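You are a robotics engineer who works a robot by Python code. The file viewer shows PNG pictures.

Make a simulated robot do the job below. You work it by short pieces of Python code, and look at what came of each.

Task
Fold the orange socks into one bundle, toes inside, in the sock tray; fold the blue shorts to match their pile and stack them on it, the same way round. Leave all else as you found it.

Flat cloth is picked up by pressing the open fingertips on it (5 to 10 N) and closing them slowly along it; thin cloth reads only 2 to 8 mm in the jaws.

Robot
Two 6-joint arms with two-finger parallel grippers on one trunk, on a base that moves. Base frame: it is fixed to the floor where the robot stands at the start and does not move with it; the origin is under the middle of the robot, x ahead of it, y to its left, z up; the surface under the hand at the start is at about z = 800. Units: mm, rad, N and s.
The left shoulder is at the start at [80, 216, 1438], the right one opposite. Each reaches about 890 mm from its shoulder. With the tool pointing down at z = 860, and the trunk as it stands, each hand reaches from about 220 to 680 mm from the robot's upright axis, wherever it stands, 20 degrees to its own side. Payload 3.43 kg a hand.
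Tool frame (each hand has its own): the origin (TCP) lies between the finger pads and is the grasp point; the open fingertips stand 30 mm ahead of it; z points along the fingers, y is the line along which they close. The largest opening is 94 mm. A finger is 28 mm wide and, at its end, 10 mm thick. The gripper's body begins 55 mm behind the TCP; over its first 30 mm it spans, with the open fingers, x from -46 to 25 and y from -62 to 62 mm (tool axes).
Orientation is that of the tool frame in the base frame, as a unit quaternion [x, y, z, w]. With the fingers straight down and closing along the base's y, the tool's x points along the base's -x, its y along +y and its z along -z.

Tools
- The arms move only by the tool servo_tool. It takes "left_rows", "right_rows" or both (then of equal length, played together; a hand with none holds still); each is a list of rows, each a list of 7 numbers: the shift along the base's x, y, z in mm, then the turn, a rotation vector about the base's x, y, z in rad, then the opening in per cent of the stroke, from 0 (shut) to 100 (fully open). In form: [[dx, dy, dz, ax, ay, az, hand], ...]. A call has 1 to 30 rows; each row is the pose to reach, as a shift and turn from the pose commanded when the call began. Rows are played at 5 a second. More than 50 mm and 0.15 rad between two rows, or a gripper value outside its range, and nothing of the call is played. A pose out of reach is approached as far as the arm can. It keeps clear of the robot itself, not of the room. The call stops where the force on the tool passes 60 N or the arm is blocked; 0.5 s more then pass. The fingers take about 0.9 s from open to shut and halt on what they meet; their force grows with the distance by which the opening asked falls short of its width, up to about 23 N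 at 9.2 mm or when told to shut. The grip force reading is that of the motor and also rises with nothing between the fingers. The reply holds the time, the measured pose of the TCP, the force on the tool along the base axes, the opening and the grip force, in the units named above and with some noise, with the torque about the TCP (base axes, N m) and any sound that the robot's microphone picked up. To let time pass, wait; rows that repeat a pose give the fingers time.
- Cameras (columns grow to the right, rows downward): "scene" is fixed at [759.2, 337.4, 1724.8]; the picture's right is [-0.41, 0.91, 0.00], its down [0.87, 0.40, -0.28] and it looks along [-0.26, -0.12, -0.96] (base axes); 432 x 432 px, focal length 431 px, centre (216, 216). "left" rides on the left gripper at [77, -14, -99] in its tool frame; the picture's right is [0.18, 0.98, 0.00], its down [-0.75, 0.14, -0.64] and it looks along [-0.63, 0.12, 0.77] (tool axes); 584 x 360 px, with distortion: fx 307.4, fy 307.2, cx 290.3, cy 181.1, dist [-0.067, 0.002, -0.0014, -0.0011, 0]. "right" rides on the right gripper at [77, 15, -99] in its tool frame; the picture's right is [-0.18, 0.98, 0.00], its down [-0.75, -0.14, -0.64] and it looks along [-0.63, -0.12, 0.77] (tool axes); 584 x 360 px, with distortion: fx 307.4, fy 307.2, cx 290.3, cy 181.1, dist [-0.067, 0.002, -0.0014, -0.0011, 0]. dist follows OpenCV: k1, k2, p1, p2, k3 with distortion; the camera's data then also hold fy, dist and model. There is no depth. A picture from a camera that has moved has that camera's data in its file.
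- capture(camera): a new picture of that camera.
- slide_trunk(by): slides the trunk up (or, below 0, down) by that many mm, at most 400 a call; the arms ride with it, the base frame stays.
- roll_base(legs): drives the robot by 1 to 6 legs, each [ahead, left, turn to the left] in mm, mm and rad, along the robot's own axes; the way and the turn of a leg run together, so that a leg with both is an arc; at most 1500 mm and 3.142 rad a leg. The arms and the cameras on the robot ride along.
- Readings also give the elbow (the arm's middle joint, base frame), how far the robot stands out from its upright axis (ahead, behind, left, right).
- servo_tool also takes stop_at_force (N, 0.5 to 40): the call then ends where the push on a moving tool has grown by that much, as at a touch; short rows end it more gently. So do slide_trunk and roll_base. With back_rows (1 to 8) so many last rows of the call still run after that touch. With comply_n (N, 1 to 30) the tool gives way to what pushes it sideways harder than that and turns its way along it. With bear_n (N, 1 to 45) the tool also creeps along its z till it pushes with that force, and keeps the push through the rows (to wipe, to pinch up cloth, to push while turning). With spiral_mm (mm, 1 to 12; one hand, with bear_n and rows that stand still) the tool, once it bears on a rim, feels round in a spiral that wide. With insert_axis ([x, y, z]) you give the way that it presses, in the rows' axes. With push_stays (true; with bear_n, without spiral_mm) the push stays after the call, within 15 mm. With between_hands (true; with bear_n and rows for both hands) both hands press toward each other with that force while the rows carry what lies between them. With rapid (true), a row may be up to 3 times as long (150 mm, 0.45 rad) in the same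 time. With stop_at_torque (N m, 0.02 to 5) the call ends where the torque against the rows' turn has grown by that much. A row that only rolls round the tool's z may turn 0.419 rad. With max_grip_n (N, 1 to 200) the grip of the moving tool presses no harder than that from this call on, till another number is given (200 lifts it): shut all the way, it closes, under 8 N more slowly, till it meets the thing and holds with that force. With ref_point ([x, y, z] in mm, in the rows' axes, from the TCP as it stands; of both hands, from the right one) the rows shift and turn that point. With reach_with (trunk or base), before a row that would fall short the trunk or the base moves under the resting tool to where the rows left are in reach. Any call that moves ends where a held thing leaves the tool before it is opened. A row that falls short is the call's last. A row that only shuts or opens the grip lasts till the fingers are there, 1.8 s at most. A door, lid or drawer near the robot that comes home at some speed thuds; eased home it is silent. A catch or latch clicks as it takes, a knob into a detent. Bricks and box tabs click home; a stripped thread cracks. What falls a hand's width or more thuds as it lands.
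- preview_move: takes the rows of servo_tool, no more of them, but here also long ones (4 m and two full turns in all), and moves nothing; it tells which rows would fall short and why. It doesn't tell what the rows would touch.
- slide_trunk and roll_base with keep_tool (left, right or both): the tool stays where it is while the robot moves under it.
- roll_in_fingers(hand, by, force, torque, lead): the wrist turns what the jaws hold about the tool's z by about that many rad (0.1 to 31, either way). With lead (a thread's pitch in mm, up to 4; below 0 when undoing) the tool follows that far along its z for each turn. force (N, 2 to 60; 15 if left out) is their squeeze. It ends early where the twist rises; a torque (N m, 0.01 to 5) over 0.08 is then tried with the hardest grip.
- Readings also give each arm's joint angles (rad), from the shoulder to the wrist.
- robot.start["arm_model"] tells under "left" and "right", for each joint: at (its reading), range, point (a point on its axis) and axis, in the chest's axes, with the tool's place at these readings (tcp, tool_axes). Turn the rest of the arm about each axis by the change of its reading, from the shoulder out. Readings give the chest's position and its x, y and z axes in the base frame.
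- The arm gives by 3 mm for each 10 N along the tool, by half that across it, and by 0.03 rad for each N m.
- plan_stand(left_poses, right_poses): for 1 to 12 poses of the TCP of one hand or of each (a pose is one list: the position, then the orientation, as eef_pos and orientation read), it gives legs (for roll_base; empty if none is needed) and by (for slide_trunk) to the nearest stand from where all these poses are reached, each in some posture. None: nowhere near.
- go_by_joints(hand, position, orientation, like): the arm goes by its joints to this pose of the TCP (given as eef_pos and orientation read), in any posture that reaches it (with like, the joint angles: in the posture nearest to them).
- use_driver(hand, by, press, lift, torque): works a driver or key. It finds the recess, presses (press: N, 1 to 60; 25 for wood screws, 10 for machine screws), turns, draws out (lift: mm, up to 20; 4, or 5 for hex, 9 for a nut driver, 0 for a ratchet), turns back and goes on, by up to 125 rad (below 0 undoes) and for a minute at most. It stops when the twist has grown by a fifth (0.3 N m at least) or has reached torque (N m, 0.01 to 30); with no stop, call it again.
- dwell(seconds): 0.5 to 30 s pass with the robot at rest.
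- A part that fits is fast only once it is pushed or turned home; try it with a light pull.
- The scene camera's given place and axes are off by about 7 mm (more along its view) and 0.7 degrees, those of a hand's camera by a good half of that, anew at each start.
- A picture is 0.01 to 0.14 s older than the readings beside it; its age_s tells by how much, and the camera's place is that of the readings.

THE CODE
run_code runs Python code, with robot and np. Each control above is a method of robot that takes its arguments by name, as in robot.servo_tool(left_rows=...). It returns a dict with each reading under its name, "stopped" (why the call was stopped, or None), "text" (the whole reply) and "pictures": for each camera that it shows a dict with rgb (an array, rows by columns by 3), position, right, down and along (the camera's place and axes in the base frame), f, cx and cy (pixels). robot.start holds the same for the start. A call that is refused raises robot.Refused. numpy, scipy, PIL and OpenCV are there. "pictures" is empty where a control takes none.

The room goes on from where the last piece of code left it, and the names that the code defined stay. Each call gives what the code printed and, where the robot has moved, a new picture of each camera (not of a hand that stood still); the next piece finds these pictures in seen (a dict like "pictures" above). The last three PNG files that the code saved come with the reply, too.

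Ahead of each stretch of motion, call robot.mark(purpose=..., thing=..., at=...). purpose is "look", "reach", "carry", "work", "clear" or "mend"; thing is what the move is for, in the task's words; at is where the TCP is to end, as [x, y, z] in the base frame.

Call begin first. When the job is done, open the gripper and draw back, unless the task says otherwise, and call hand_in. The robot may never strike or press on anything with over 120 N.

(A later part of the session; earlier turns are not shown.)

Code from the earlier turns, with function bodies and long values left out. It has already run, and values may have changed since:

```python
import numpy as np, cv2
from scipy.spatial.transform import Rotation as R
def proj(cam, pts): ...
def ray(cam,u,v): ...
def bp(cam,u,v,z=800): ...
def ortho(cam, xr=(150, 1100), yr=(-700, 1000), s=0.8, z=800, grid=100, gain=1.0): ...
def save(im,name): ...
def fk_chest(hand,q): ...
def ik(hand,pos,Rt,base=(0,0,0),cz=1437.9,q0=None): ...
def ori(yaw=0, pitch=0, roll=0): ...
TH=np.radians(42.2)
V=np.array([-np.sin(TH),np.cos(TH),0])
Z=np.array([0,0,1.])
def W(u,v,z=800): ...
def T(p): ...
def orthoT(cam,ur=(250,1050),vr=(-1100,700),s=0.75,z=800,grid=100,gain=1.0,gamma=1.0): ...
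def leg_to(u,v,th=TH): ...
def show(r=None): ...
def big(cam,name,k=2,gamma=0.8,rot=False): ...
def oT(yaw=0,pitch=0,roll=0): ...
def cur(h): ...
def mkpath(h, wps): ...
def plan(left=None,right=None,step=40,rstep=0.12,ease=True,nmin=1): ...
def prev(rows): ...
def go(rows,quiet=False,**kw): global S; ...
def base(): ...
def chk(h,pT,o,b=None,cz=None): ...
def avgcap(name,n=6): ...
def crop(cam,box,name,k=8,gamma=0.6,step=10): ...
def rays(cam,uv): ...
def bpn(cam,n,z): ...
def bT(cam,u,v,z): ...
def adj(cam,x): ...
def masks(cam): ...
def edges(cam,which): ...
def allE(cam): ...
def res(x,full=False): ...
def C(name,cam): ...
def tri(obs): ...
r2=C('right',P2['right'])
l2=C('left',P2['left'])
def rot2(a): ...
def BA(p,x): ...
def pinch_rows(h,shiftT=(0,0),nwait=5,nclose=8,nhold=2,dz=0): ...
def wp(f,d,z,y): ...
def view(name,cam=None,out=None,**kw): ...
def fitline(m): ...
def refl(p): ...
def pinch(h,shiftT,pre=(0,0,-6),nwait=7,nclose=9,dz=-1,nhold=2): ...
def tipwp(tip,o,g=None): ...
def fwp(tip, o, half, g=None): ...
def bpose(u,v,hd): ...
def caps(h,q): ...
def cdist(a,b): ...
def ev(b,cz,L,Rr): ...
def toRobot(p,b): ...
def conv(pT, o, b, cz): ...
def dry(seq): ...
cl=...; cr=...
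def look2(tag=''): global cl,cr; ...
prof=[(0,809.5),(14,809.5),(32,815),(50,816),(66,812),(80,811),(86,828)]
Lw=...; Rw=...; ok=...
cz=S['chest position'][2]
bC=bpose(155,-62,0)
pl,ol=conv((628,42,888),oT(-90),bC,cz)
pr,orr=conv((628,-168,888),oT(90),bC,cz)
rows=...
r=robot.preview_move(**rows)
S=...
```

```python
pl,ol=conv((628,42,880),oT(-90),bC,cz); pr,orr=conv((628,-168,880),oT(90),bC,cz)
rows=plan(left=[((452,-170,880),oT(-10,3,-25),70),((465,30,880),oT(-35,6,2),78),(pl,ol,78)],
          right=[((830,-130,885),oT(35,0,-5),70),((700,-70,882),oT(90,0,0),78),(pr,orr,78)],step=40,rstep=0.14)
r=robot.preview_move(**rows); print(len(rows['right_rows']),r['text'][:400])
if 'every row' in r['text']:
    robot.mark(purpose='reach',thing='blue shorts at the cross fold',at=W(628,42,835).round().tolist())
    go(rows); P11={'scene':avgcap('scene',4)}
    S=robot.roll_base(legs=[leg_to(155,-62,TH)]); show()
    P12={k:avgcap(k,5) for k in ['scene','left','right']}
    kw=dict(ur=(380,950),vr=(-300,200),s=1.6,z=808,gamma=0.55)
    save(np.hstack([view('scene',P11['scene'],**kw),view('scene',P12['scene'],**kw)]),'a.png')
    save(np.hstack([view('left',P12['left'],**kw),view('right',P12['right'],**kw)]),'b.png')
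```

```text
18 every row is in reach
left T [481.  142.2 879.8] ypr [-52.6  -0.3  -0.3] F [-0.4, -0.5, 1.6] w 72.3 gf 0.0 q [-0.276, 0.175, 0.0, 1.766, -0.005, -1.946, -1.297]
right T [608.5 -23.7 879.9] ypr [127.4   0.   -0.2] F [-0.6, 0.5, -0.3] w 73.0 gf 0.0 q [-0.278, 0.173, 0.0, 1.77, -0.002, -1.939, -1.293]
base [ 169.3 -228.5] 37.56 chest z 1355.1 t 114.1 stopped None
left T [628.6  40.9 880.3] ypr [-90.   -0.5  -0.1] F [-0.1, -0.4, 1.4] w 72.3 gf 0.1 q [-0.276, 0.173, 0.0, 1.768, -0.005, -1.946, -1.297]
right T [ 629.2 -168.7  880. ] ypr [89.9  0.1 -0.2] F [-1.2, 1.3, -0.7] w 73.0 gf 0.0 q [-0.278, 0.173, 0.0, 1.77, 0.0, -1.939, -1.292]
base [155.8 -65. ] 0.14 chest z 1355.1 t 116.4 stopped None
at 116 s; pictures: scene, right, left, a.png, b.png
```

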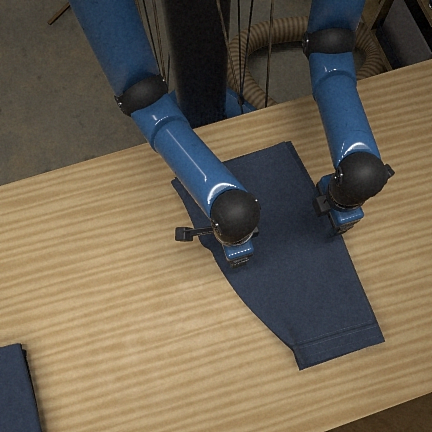

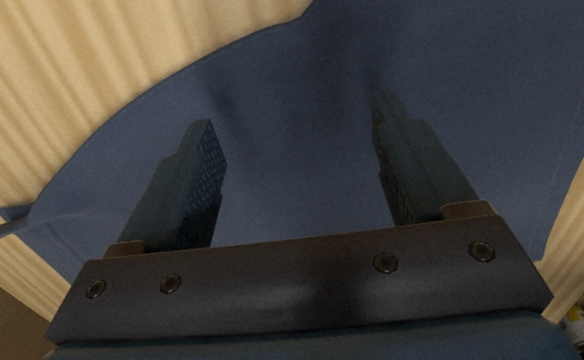

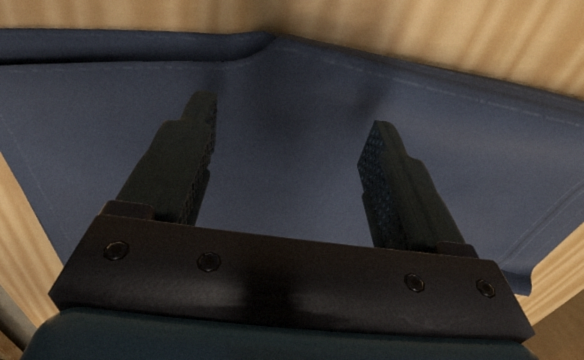

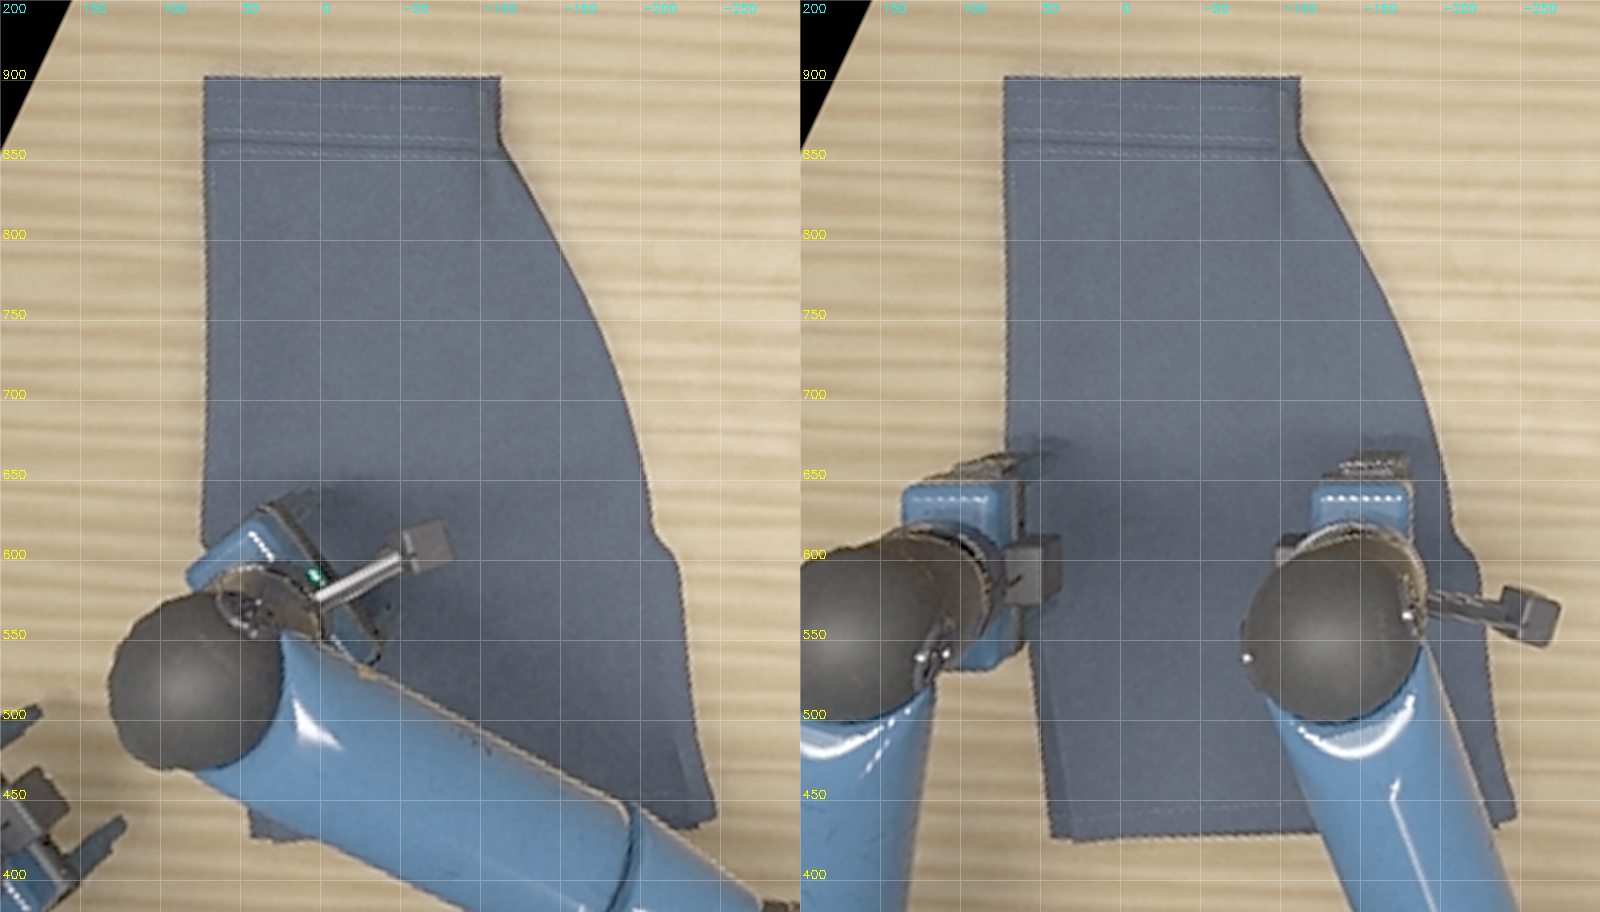

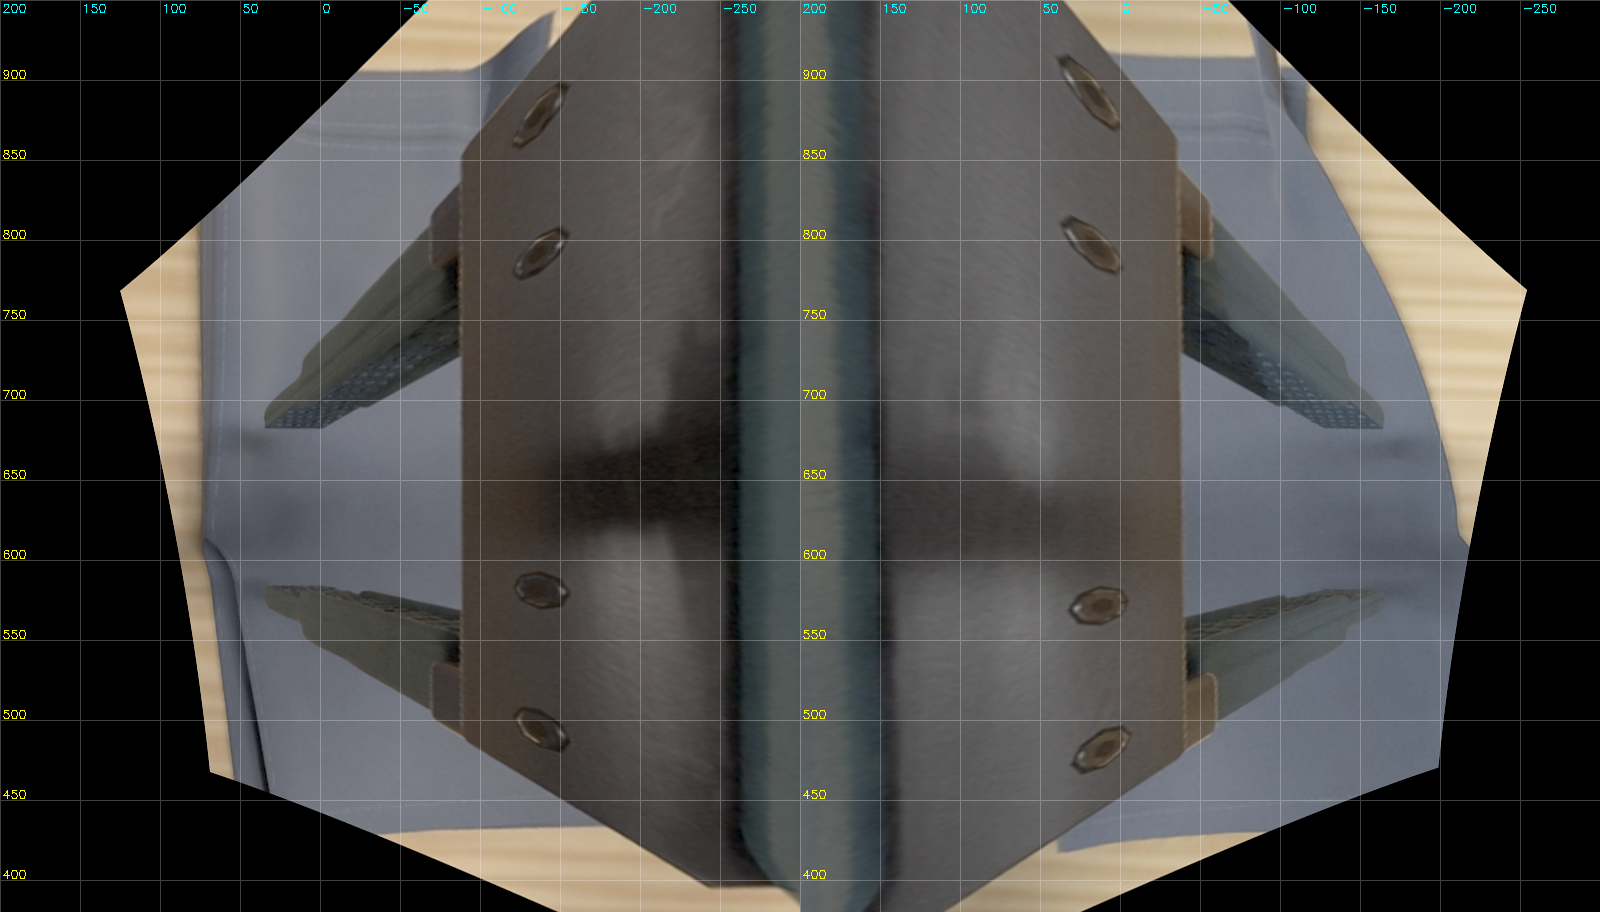

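```python
rows=plan(left=[((629.5,38,846),oT(-90),75)],right=[((629.5,-171,846),oT(90),75)],step=14)
go(rows)
go(dict(left_rows=pinch('left',(0,0),pre=(0,0,-7),nwait=8,dz=-1),right_rows=pinch('right',(0,0),pre=(0,0,-7),nwait=8,dz=-1)),bear_n=10)
look2()
view('scene',out='a.png',ur=(380,950),vr=(-300,200),s=1.8,z=808,gamma=0.55);
```

```text
left T [629.7  38.7 845.8] ypr [-90.    0.3  -0. ] F [-0.1, -0.1, 1.1] w 69.4 gf 0.0 q [-0.279, 0.157, 0.0, 1.681, 0.003, -1.838, -1.29]
right T [ 629.7 -169.6  846. ] ypr [89.9  0.  -0.1] F [-0.2, -0.2, 0.5] w 70.1 gf 0.0 q [-0.272, 0.154, 0.0, 1.686, 0.0, -1.838, -1.297]
base [155.9 -64.5] 0.14 chest z 1355.1 t 117.7 stopped None
left T [629.4  38.6 835.4] ypr [-90.1  -0.    0.4] F [1.1, 1.2, 9.9] w 9.3 gf 22.8 q [-0.281, 0.152, 0.0, 1.651, -0.002, -1.798, -1.292]
right T [ 629.3 -168.9  835.3] ypr [90.  -0.1 -0. ] F [-2.4, 0.0, 9.8] w 11.8 gf 19.8 q [-0.272, 0.154, 0.0, 1.649, 0.0, -1.805, -1.299]
base [155.9 -64.5] 0.14 chest z 1355.1 t 123.9 stopped None
at 124 s; pictures: scene, right, left, b.png, a.png
```

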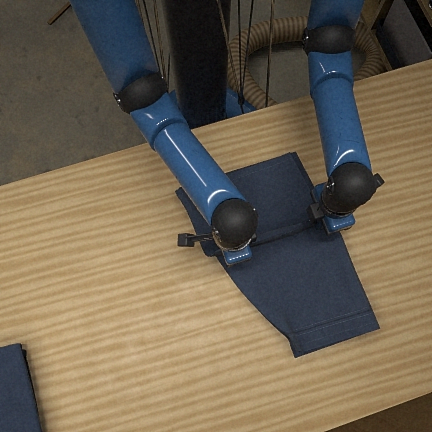

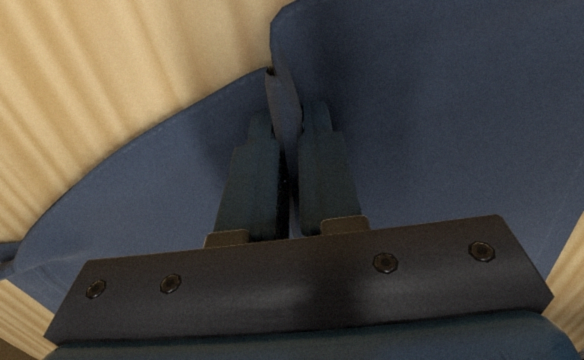

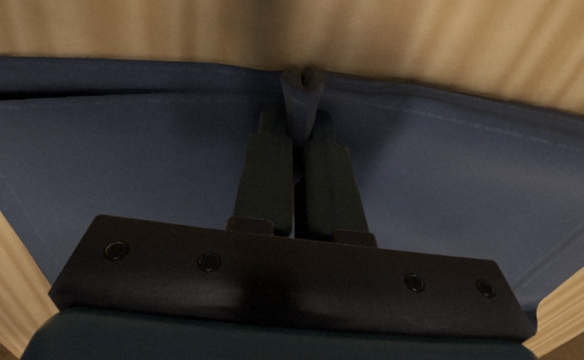

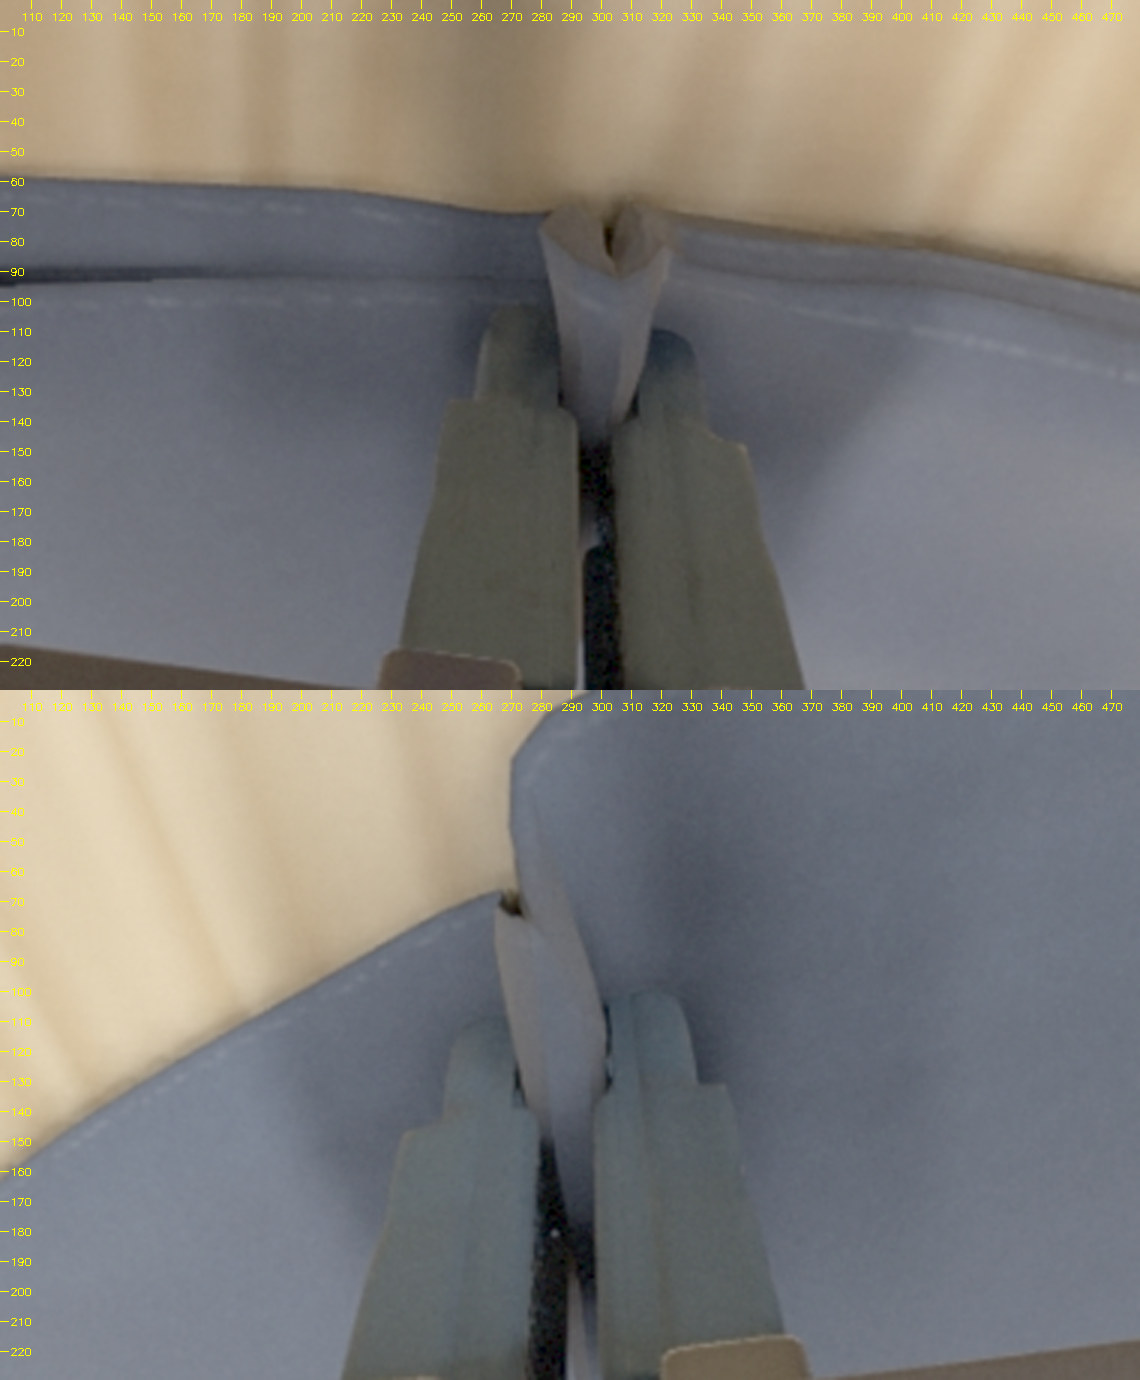

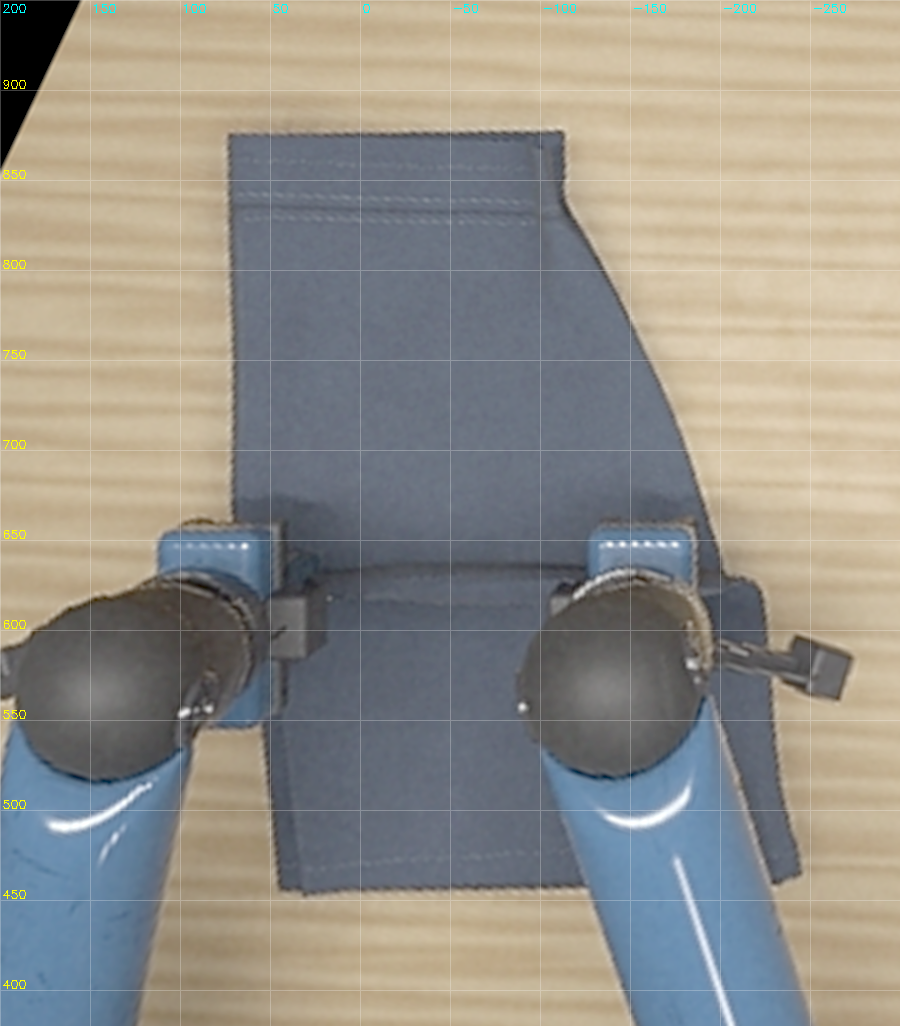

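```python
def oL(yaw,lean,psi=0):
    return R.from_rotvec(Z*np.radians(psi))*R.from_rotvec(-V*np.radians(lean))*oT(yaw)
b=base()
for cz in (1355,1400,1438):
  for u,z,ln in [(640,880,8),(680,960,22),(730,1040,32),(780,1105,38),(800,1105,35),(830,1105,32)]:
    print(cz,u,z,ln,*ev(b,cz,tipwp((u,38.6,z),oL(-90,ln)),tipwp((u,-169,z),oL(90,ln)))[:4])
for cz in (1355,1400):
 for bD in [(155,-610,0),(160,-610,-6)]:
  b=bpose(*bD)
  for u,z,ln in [(970,1090,38),(900,1020,38),(800,925,40),(718,842,42)]:
    print(cz,bD,u,z,ln,*ev(b,cz,tipwp((u,-660,z),oL(-90,ln)),tipwp((u,-868,z),oL(90,ln))))
```

```text
1355 640 880 8 [0, 0] 108 146 [-0.3   0.14  0.    1.9  -0.04 -1.91 -1.29]
1355 680 960 22 [0, 0] 108 146 [-0.31  0.19  0.    2.06 -0.12 -1.88 -1.32]
1355 730 1040 32 [0, 0] 108 146 [-0.3   0.33  0.    2.1  -0.16 -1.88 -1.37]
1355 780 1105 38 [0, 0] 108 146 [-0.28  0.49  0.    2.04 -0.18 -1.88 -1.41]
1355 800 1105 35 [0, 0] 108 146 [-0.26  0.56  0.    1.93 -0.15 -1.89 -1.41]
1355 830 1105 32 [0, 0] 108 146 [-0.24  0.65  0.    1.78 -0.13 -1.88 -1.41]
1400 640 880 8 [0, 0] 108 146 [-0.3   0.11  0.    1.79 -0.04 -1.77 -1.29]
1400 680 960 22 [0, 0] 108 146 [-0.31  0.13  0.    1.98 -0.11 -1.74 -1.31]
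1400 730 1040 32 [0, 0] 108 146 [-0.3   0.25  0.    2.05 -0.16 -1.75 -1.35]
1400 780 1105 38 [0, 0] 108 146 [-0.28  0.4   0.    2.   -0.17 -1.76 -1.38]
1400 800 1105 35 [0, 0] 108 146 [-0.26  0.47  0.    1.9  -0.15 -1.78 -1.39]
1400 830 1105 32 [0, 0] 108 146 [-0.24  0.57  0.    1.75 -0.13 -1.77 -1.4 ]
1438 640 880 8 [0, 0] 108 146 [-0.3   0.09  0.    1.69 -0.04 -1.65 -1.28]
1438 680 960 22 [0, 0] 108 146 [-0.31  0.09  0.    1.91 -0.11 -1.63 -1.29]
1438 730 1040 32 [0, 0] 108 146 [-0.3   0.19  0.    1.98 -0.16 -1.64 -1.33]
1438 780 1105 38 [0, 0] 108 146 [-0.28  0.33  0.    1.96 -0.17 -1.65 -1.37]
1438 800 1105 35 [0, 0] 108 146 [-0.26  0.41  0.    1.86 -0.15 -1.68 -1.38]
1438 830 1105 32 [0, 0] 108 146 [-0.24  0.51  0.    1.72 -0.12 -1.68 -1.38]
1355 (155, -610, 0) 970 1090 38 [0, 0] 108 146 [-0.42  1.06  0.    0.83 -0.27 -1.28 -1.15] [ 0.07  0.86  0.    1.24  0.04 -1.44 -1.63]
1355 (155, -610, 0) 900 1020 38 [0, 0] 108 146 [-0.47  0.76  0.    1.2  -0.29 -1.36 -1.13] [ 0.08  0.58  0.    1.53  0.05 -1.45 -1.64]
1355 (155, -610, 0) 800 925 40 [0, 0] 107 146 [-0.57  0.41  0.    1.48 -0.37 -1.3  -1.01] [ 0.1   0.21  0.    1.78  0.07 -1.3  -1.67]
1355 (155, -610, 0) 718 842 42 [0, 0] 106 146 [-0.68  0.18  0.    1.54 -0.48 -1.16 -0.82] [ 0.13 -0.07  0.    1.84  0.1  -1.04 -1.72]
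1355 (160, -610, -6) 970 1090 38 [0, 0] 108 146 [-0.32  0.95  0.    1.06 -0.26 -1.4  -1.18] [-0.05  0.92  0.    1.13  0.04 -1.38 -1.62]
1355 (160, -610, -6) 900 1020 38 [0, 0] 108 146 [-0.37  0.68  0.    1.36 -0.29 -1.44 -1.14] [-0.04  0.63  0.    1.44  0.04 -1.41 -1.63]
1355 (160, -610, -6) 800 925 40 [0, 0] 108 146 [-0.48  0.34  0.    1.6  -0.37 -1.34 -1.01] [-0.02  0.25  0.    1.72  0.05 -1.28 -1.65]
1355 (160, -610, -6) 718 842 42 [0, 0] 107 146 [-0.6   0.1   0.    1.64 -0.49 -1.19 -0.81] [-0.   -0.03  0.    1.79  0.08 -1.04 -1.69]
1400 (155, -610, 0) 970 1090 38 [0, 0] 108 146 [-0.42  1.03  0.    0.76 -0.28 -1.18 -1.12] [ 0.07  0.81  0.    1.19  0.05 -1.34 -1.64]
1400 (155, -610, 0) 900 1020 38 [0, 0] 108 146 [-0.47  0.73  0.    1.12 -0.3  -1.25 -1.09] [ 0.08  0.54  0.    1.46  0.05 -1.33 -1.65]
1400 (155, -610, 0) 800 925 40 [0, 0] 107 146 [-0.57  0.39  0.    1.37 -0.38 -1.18 -0.96] [ 0.1   0.18  0.    1.68  0.07 -1.16 -1.68]
1400 (155, -610, 0) 718 842 42 [0, 0] 106 146 [-0.68  0.18  0.    1.4  -0.51 -1.03 -0.74] [ 0.13 -0.08  0.    1.7   0.11 -0.9  -1.74]
1400 (160, -610, -6) 970 1090 38 [0, 0] 108 146 [-0.32  0.9   0.    1.01 -0.27 -1.3  -1.15] [-0.05  0.87  0.    1.08  0.04 -1.28 -1.63]
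1400 (160, -610, -6) 900 1020 38 [0, 0] 108 146 [-0.37  0.64  0.    1.29 -0.3  -1.33 -1.11] [-0.04  0.59  0.    1.37  0.04 -1.3  -1.63]
1400 (160, -610, -6) 800 925 40 [0, 0] 108 146 [-0.48  0.31  0.    1.49 -0.39 -1.22 -0.96] [-0.02  0.23  0.    1.61  0.06 -1.15 -1.66]
1400 (160, -610, -6) 718 842 42 [0, 0] 107 146 [-0.6   0.11  0.    1.5  -0.52 -1.06 -0.73] [-0.   -0.03  0.    1.65  0.09 -0.89 -1.7 ]
at 124 s; pictures: none, as the robot has not moved
```

```python
vL,vR=38.6,-169.5
pts=[(631,840,2),(642,890,10),(675,970,22),(730,1050,32),(795,1112,36)]
rows=plan(left=[tipwp((u,vL,z),oL(-90,l)) for u,z,l in pts],right=[tipwp((u,vR,z),oL(90,l)) for u,z,l in pts],step=22)
r=robot.preview_move(**rows); print(len(rows['right_rows']),r['text'][:400])
if 'every row' in r['text']:
    robot.mark(purpose='carry',thing='folded blue shorts onto their pile',at=W(700,-660,865).round().tolist())
    go(rows)
    cl=avgcap('left',4); cr=avgcap('right',4); cs=avgcap('scene',4)
    big(cl,'a.png',k=2,gamma=0.55); big(cr,'b.png',k=2,gamma=0.55); big(cs,'c.png',k=2.5,gamma=0.6)
```

```text
17 every row is in reach
left T [ 778.3   39.1 1131.2] ypr [-90.3   0.2  35.5] F [0.7, -1.0, 0.6] w 8.3 gf 21.1 q [-0.26, 0.543, 0.0, 1.965, -0.154, -1.897, -1.41]
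right T [ 778.4 -170.1 1130.4] ypr [ 89.9  -0.  -35.6] F [-2.8, 2.4, -2.4] w 8.3 gf 21.2 q [-0.253, 0.541, 0.0, 1.967, -0.154, -1.897, -1.414]
base [155.9 -64.5] 0.14 chest z 1355.0 t 127.8 stopped None
at 129 s; pictures: scene, right, left, a.png, b.png, c.png
```

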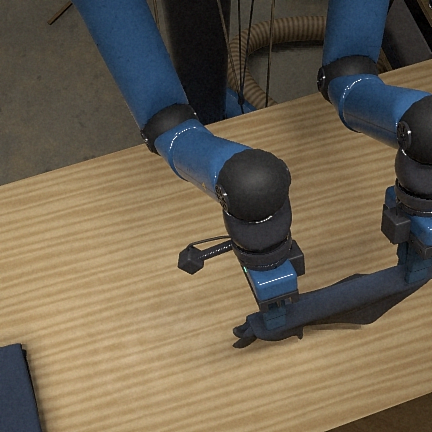

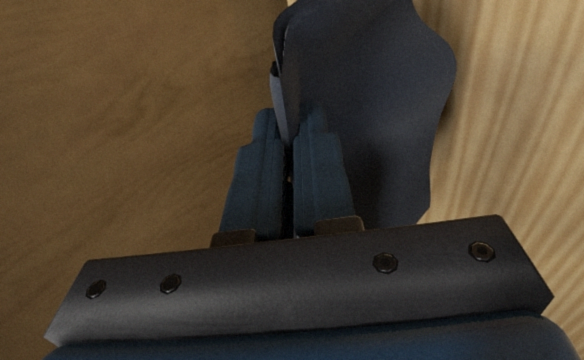

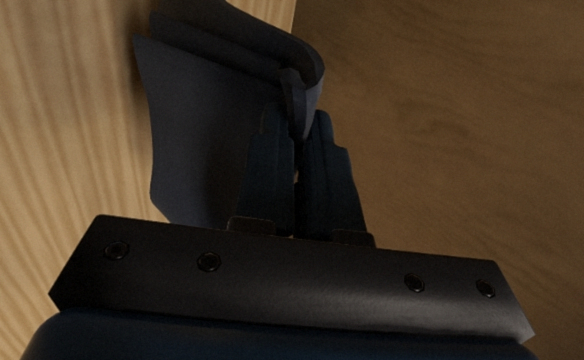

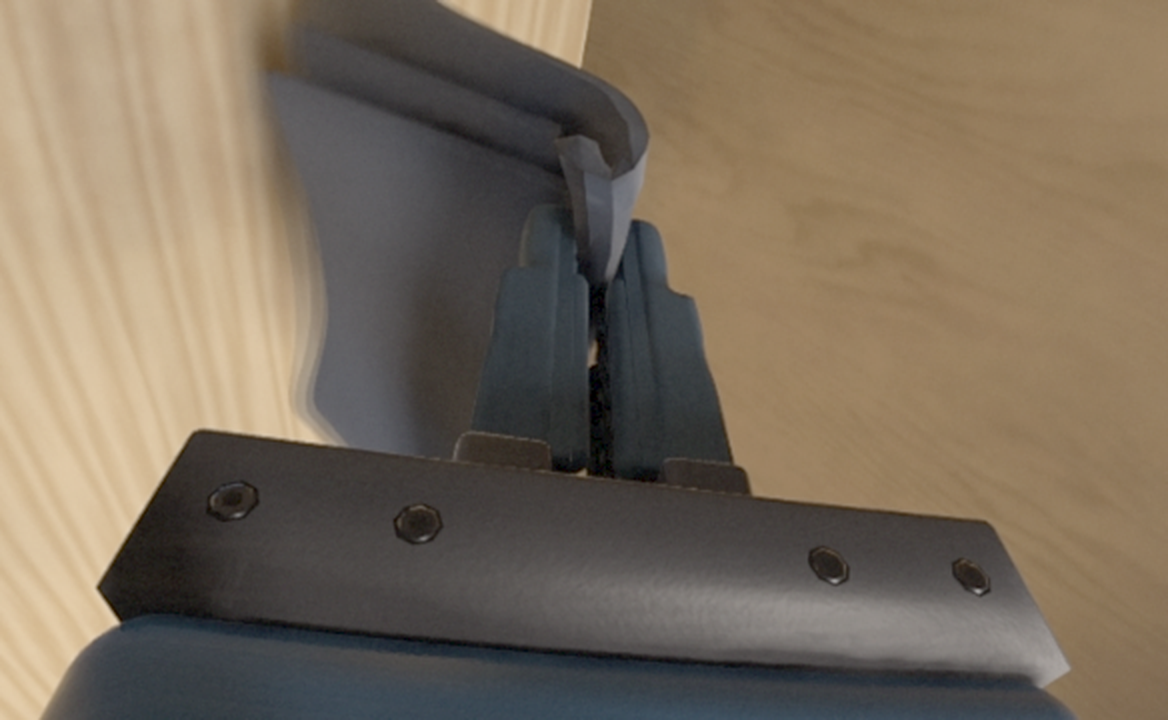

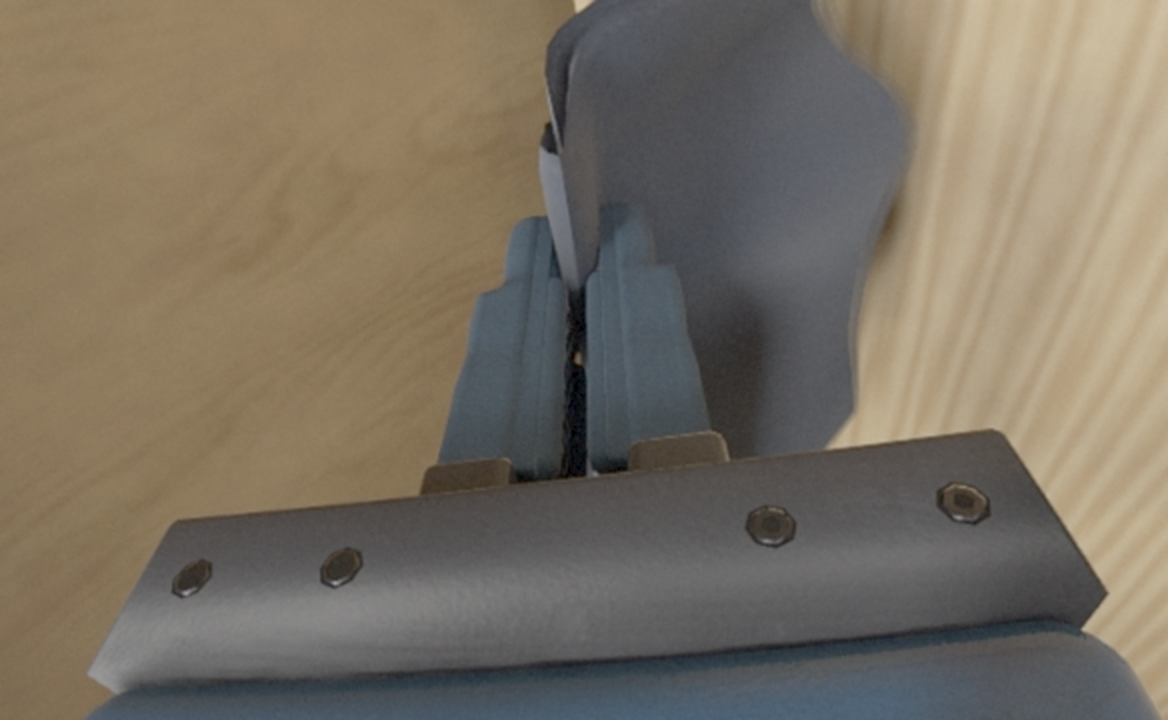

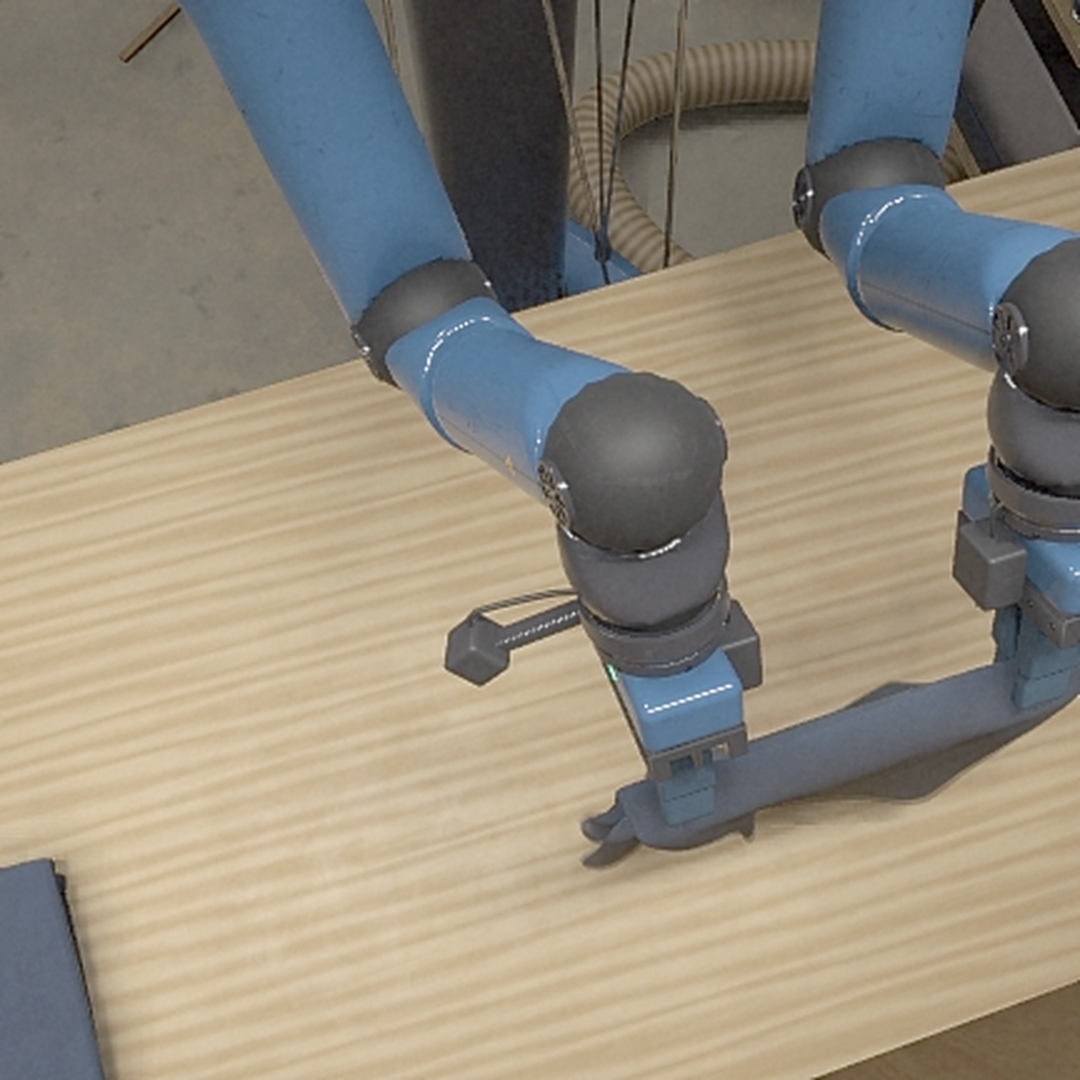

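```python
S=robot.roll_base(legs=[leg_to(155,-600,TH)]); show()
```

```text
left T [ 776.  -497.7 1131. ] ypr [-90.3   0.1  35.6] F [1.2, -1.8, 1.4] w 8.3 gf 21.3 q [-0.26, 0.543, 0.0, 1.967, -0.154, -1.897, -1.408]
right T [ 775.9 -706.7 1130. ] ypr [ 89.9   0.2 -35.6] F [-1.6, 2.8, -1.5] w 8.3 gf 21.3 q [-0.253, 0.539, 0.0, 1.967, -0.154, -1.897, -1.414]
base [ 153.7 -595.2] -0.32 chest z 1355.1 t 133.8 stopped None
at 134 s; pictures: scene, right, left
```

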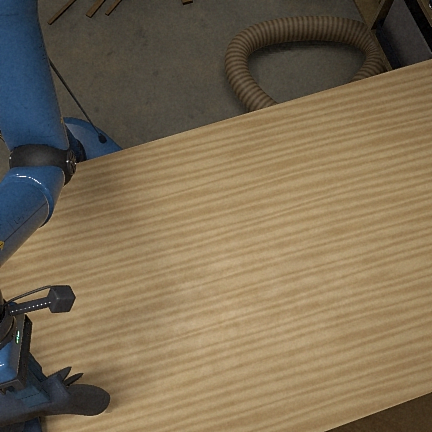

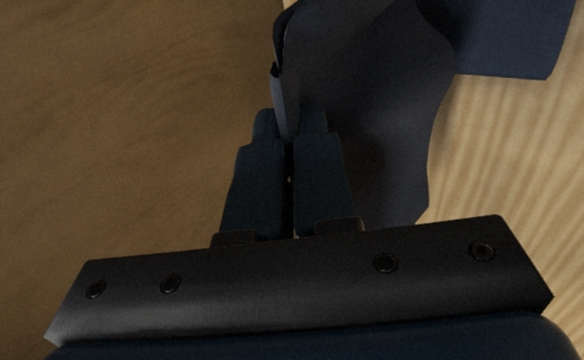

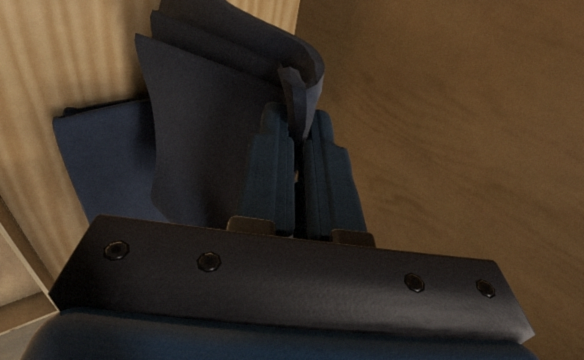

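```python
psi=1.8; sp=np.tan(np.radians(psi))
def pair(u,z,l,g=None,dv=0):
    v=-657+(u-686)*sp+dv
    return tipwp((u,v,z),oL(-90,l,psi),g),tipwp((u+208.5*sp,v-208.5,z),oL(90,l,psi),g)
tipL=T(S['left_eef_pos']+30*R.from_quat(S['left_orientation']).apply([0,0,1])); print(tipL)
w=[pair(890,1112,39,dv=55),pair(955,1110,42,dv=8),pair(980,1102,43)]
rows=plan(left=[a for a,b in w],right=[b for a,b in w],step=18)
r=robot.preview_move(**rows); print(len(rows['right_rows']),r['text'][:400])
if 'every row' in r['text']:
    for k in rows: rows[k]+=[rows[k][-1]]*3
    go(rows)
```

```text
[ 793.50167662 -497.79417004 1106.6028614 ]
15 every row is in reach
left T [ 959.1 -647.6 1124.1] ypr [-88.2   0.3  42.6] F [0.2, -0.6, 0.1] w 8.3 gf 21.7 q [-0.428, 1.044, 0.0, 0.866, -0.321, -1.234, -1.107]
right T [ 965.7 -855.8 1125.1] ypr [ 91.9   0.  -43.1] F [0.0, 1.3, -2.7] w 8.3 gf 21.1 q [0.077, 0.866, 0.0, 1.23, 0.079, -1.347, -1.67]
base [ 153.7 -595.2] -0.32 chest z 1355.1 t 138.9 stopped None
at 139 s; pictures: scene, right, left
```

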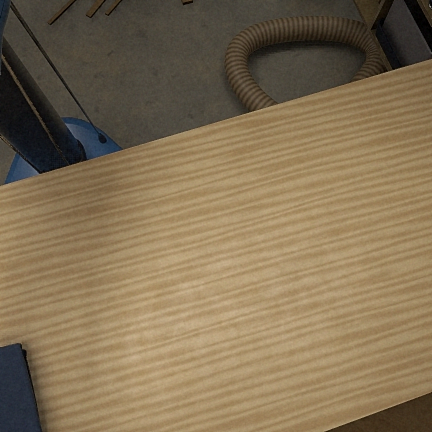

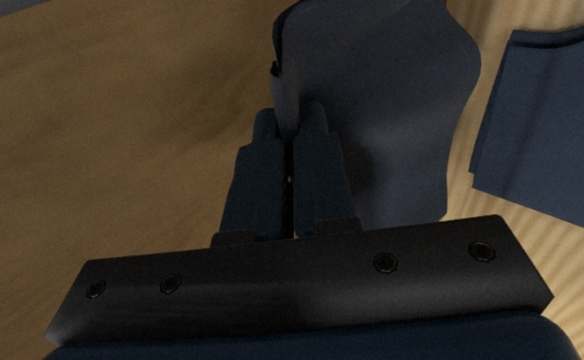

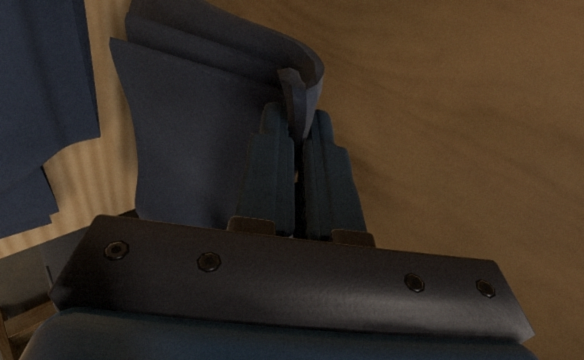

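```python
P13=dict(seen); l13=C('left',seen['left']); r13=C('right',seen['right'])
print('hem inner corner',tri([(l13,(110,38)),(r13,(446,216))]))
print('pile waist right corner',tri([(l13,(100,137)),(r2,(478,108))]),tri([(l13,(100,137)),(r13,(513,30))]))
print('pile waist left corner',tri([(r13,(473,186)),(l2,(12,231))]),[bT(r13,473,186,z) for z in (822,828)])
print('pile hems',[bT(l13,58,211,z) for z in (820,826)],[bT(l13,49,222,z) for z in (816,820)])
kw=dict(ur=(650,1050),vr=(-1000,-560),s=2,z=826,gamma=0.55)
save(np.hstack([view('left',seen['left'],**kw),view('right',seen['right'],**kw)]),'a.png')
big(seen['left'],'b.png',k=2.4,gamma=0.5); big(seen['right'],'c.png',k=2.4,gamma=0.5)
```

```text
hem inner corner (array([ 950.4, -656.4,  930.1]), [1.1, 1.1])
pile waist right corner (array([ 954.3, -806.6,  826.5]), [0.0, 0.0]) (array([ 958.7, -819.4,  806.6]), [0.1, 0.1])
pile waist left corner (array([ 951.8, -616.8,  822.7]), [0.6, 0.6]) [array([ 951.4, -616.8,  822. ]), array([ 950.3, -622.1,  828. ])]
pile hems [array([ 886.6, -907.1,  820. ]), array([ 886.5, -901.6,  826. ])] [array([ 872.4, -924.5,  816. ]), array([ 872.5, -920.7,  820. ])]
at 139 s; pictures: a.png, b.png, c.png
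```

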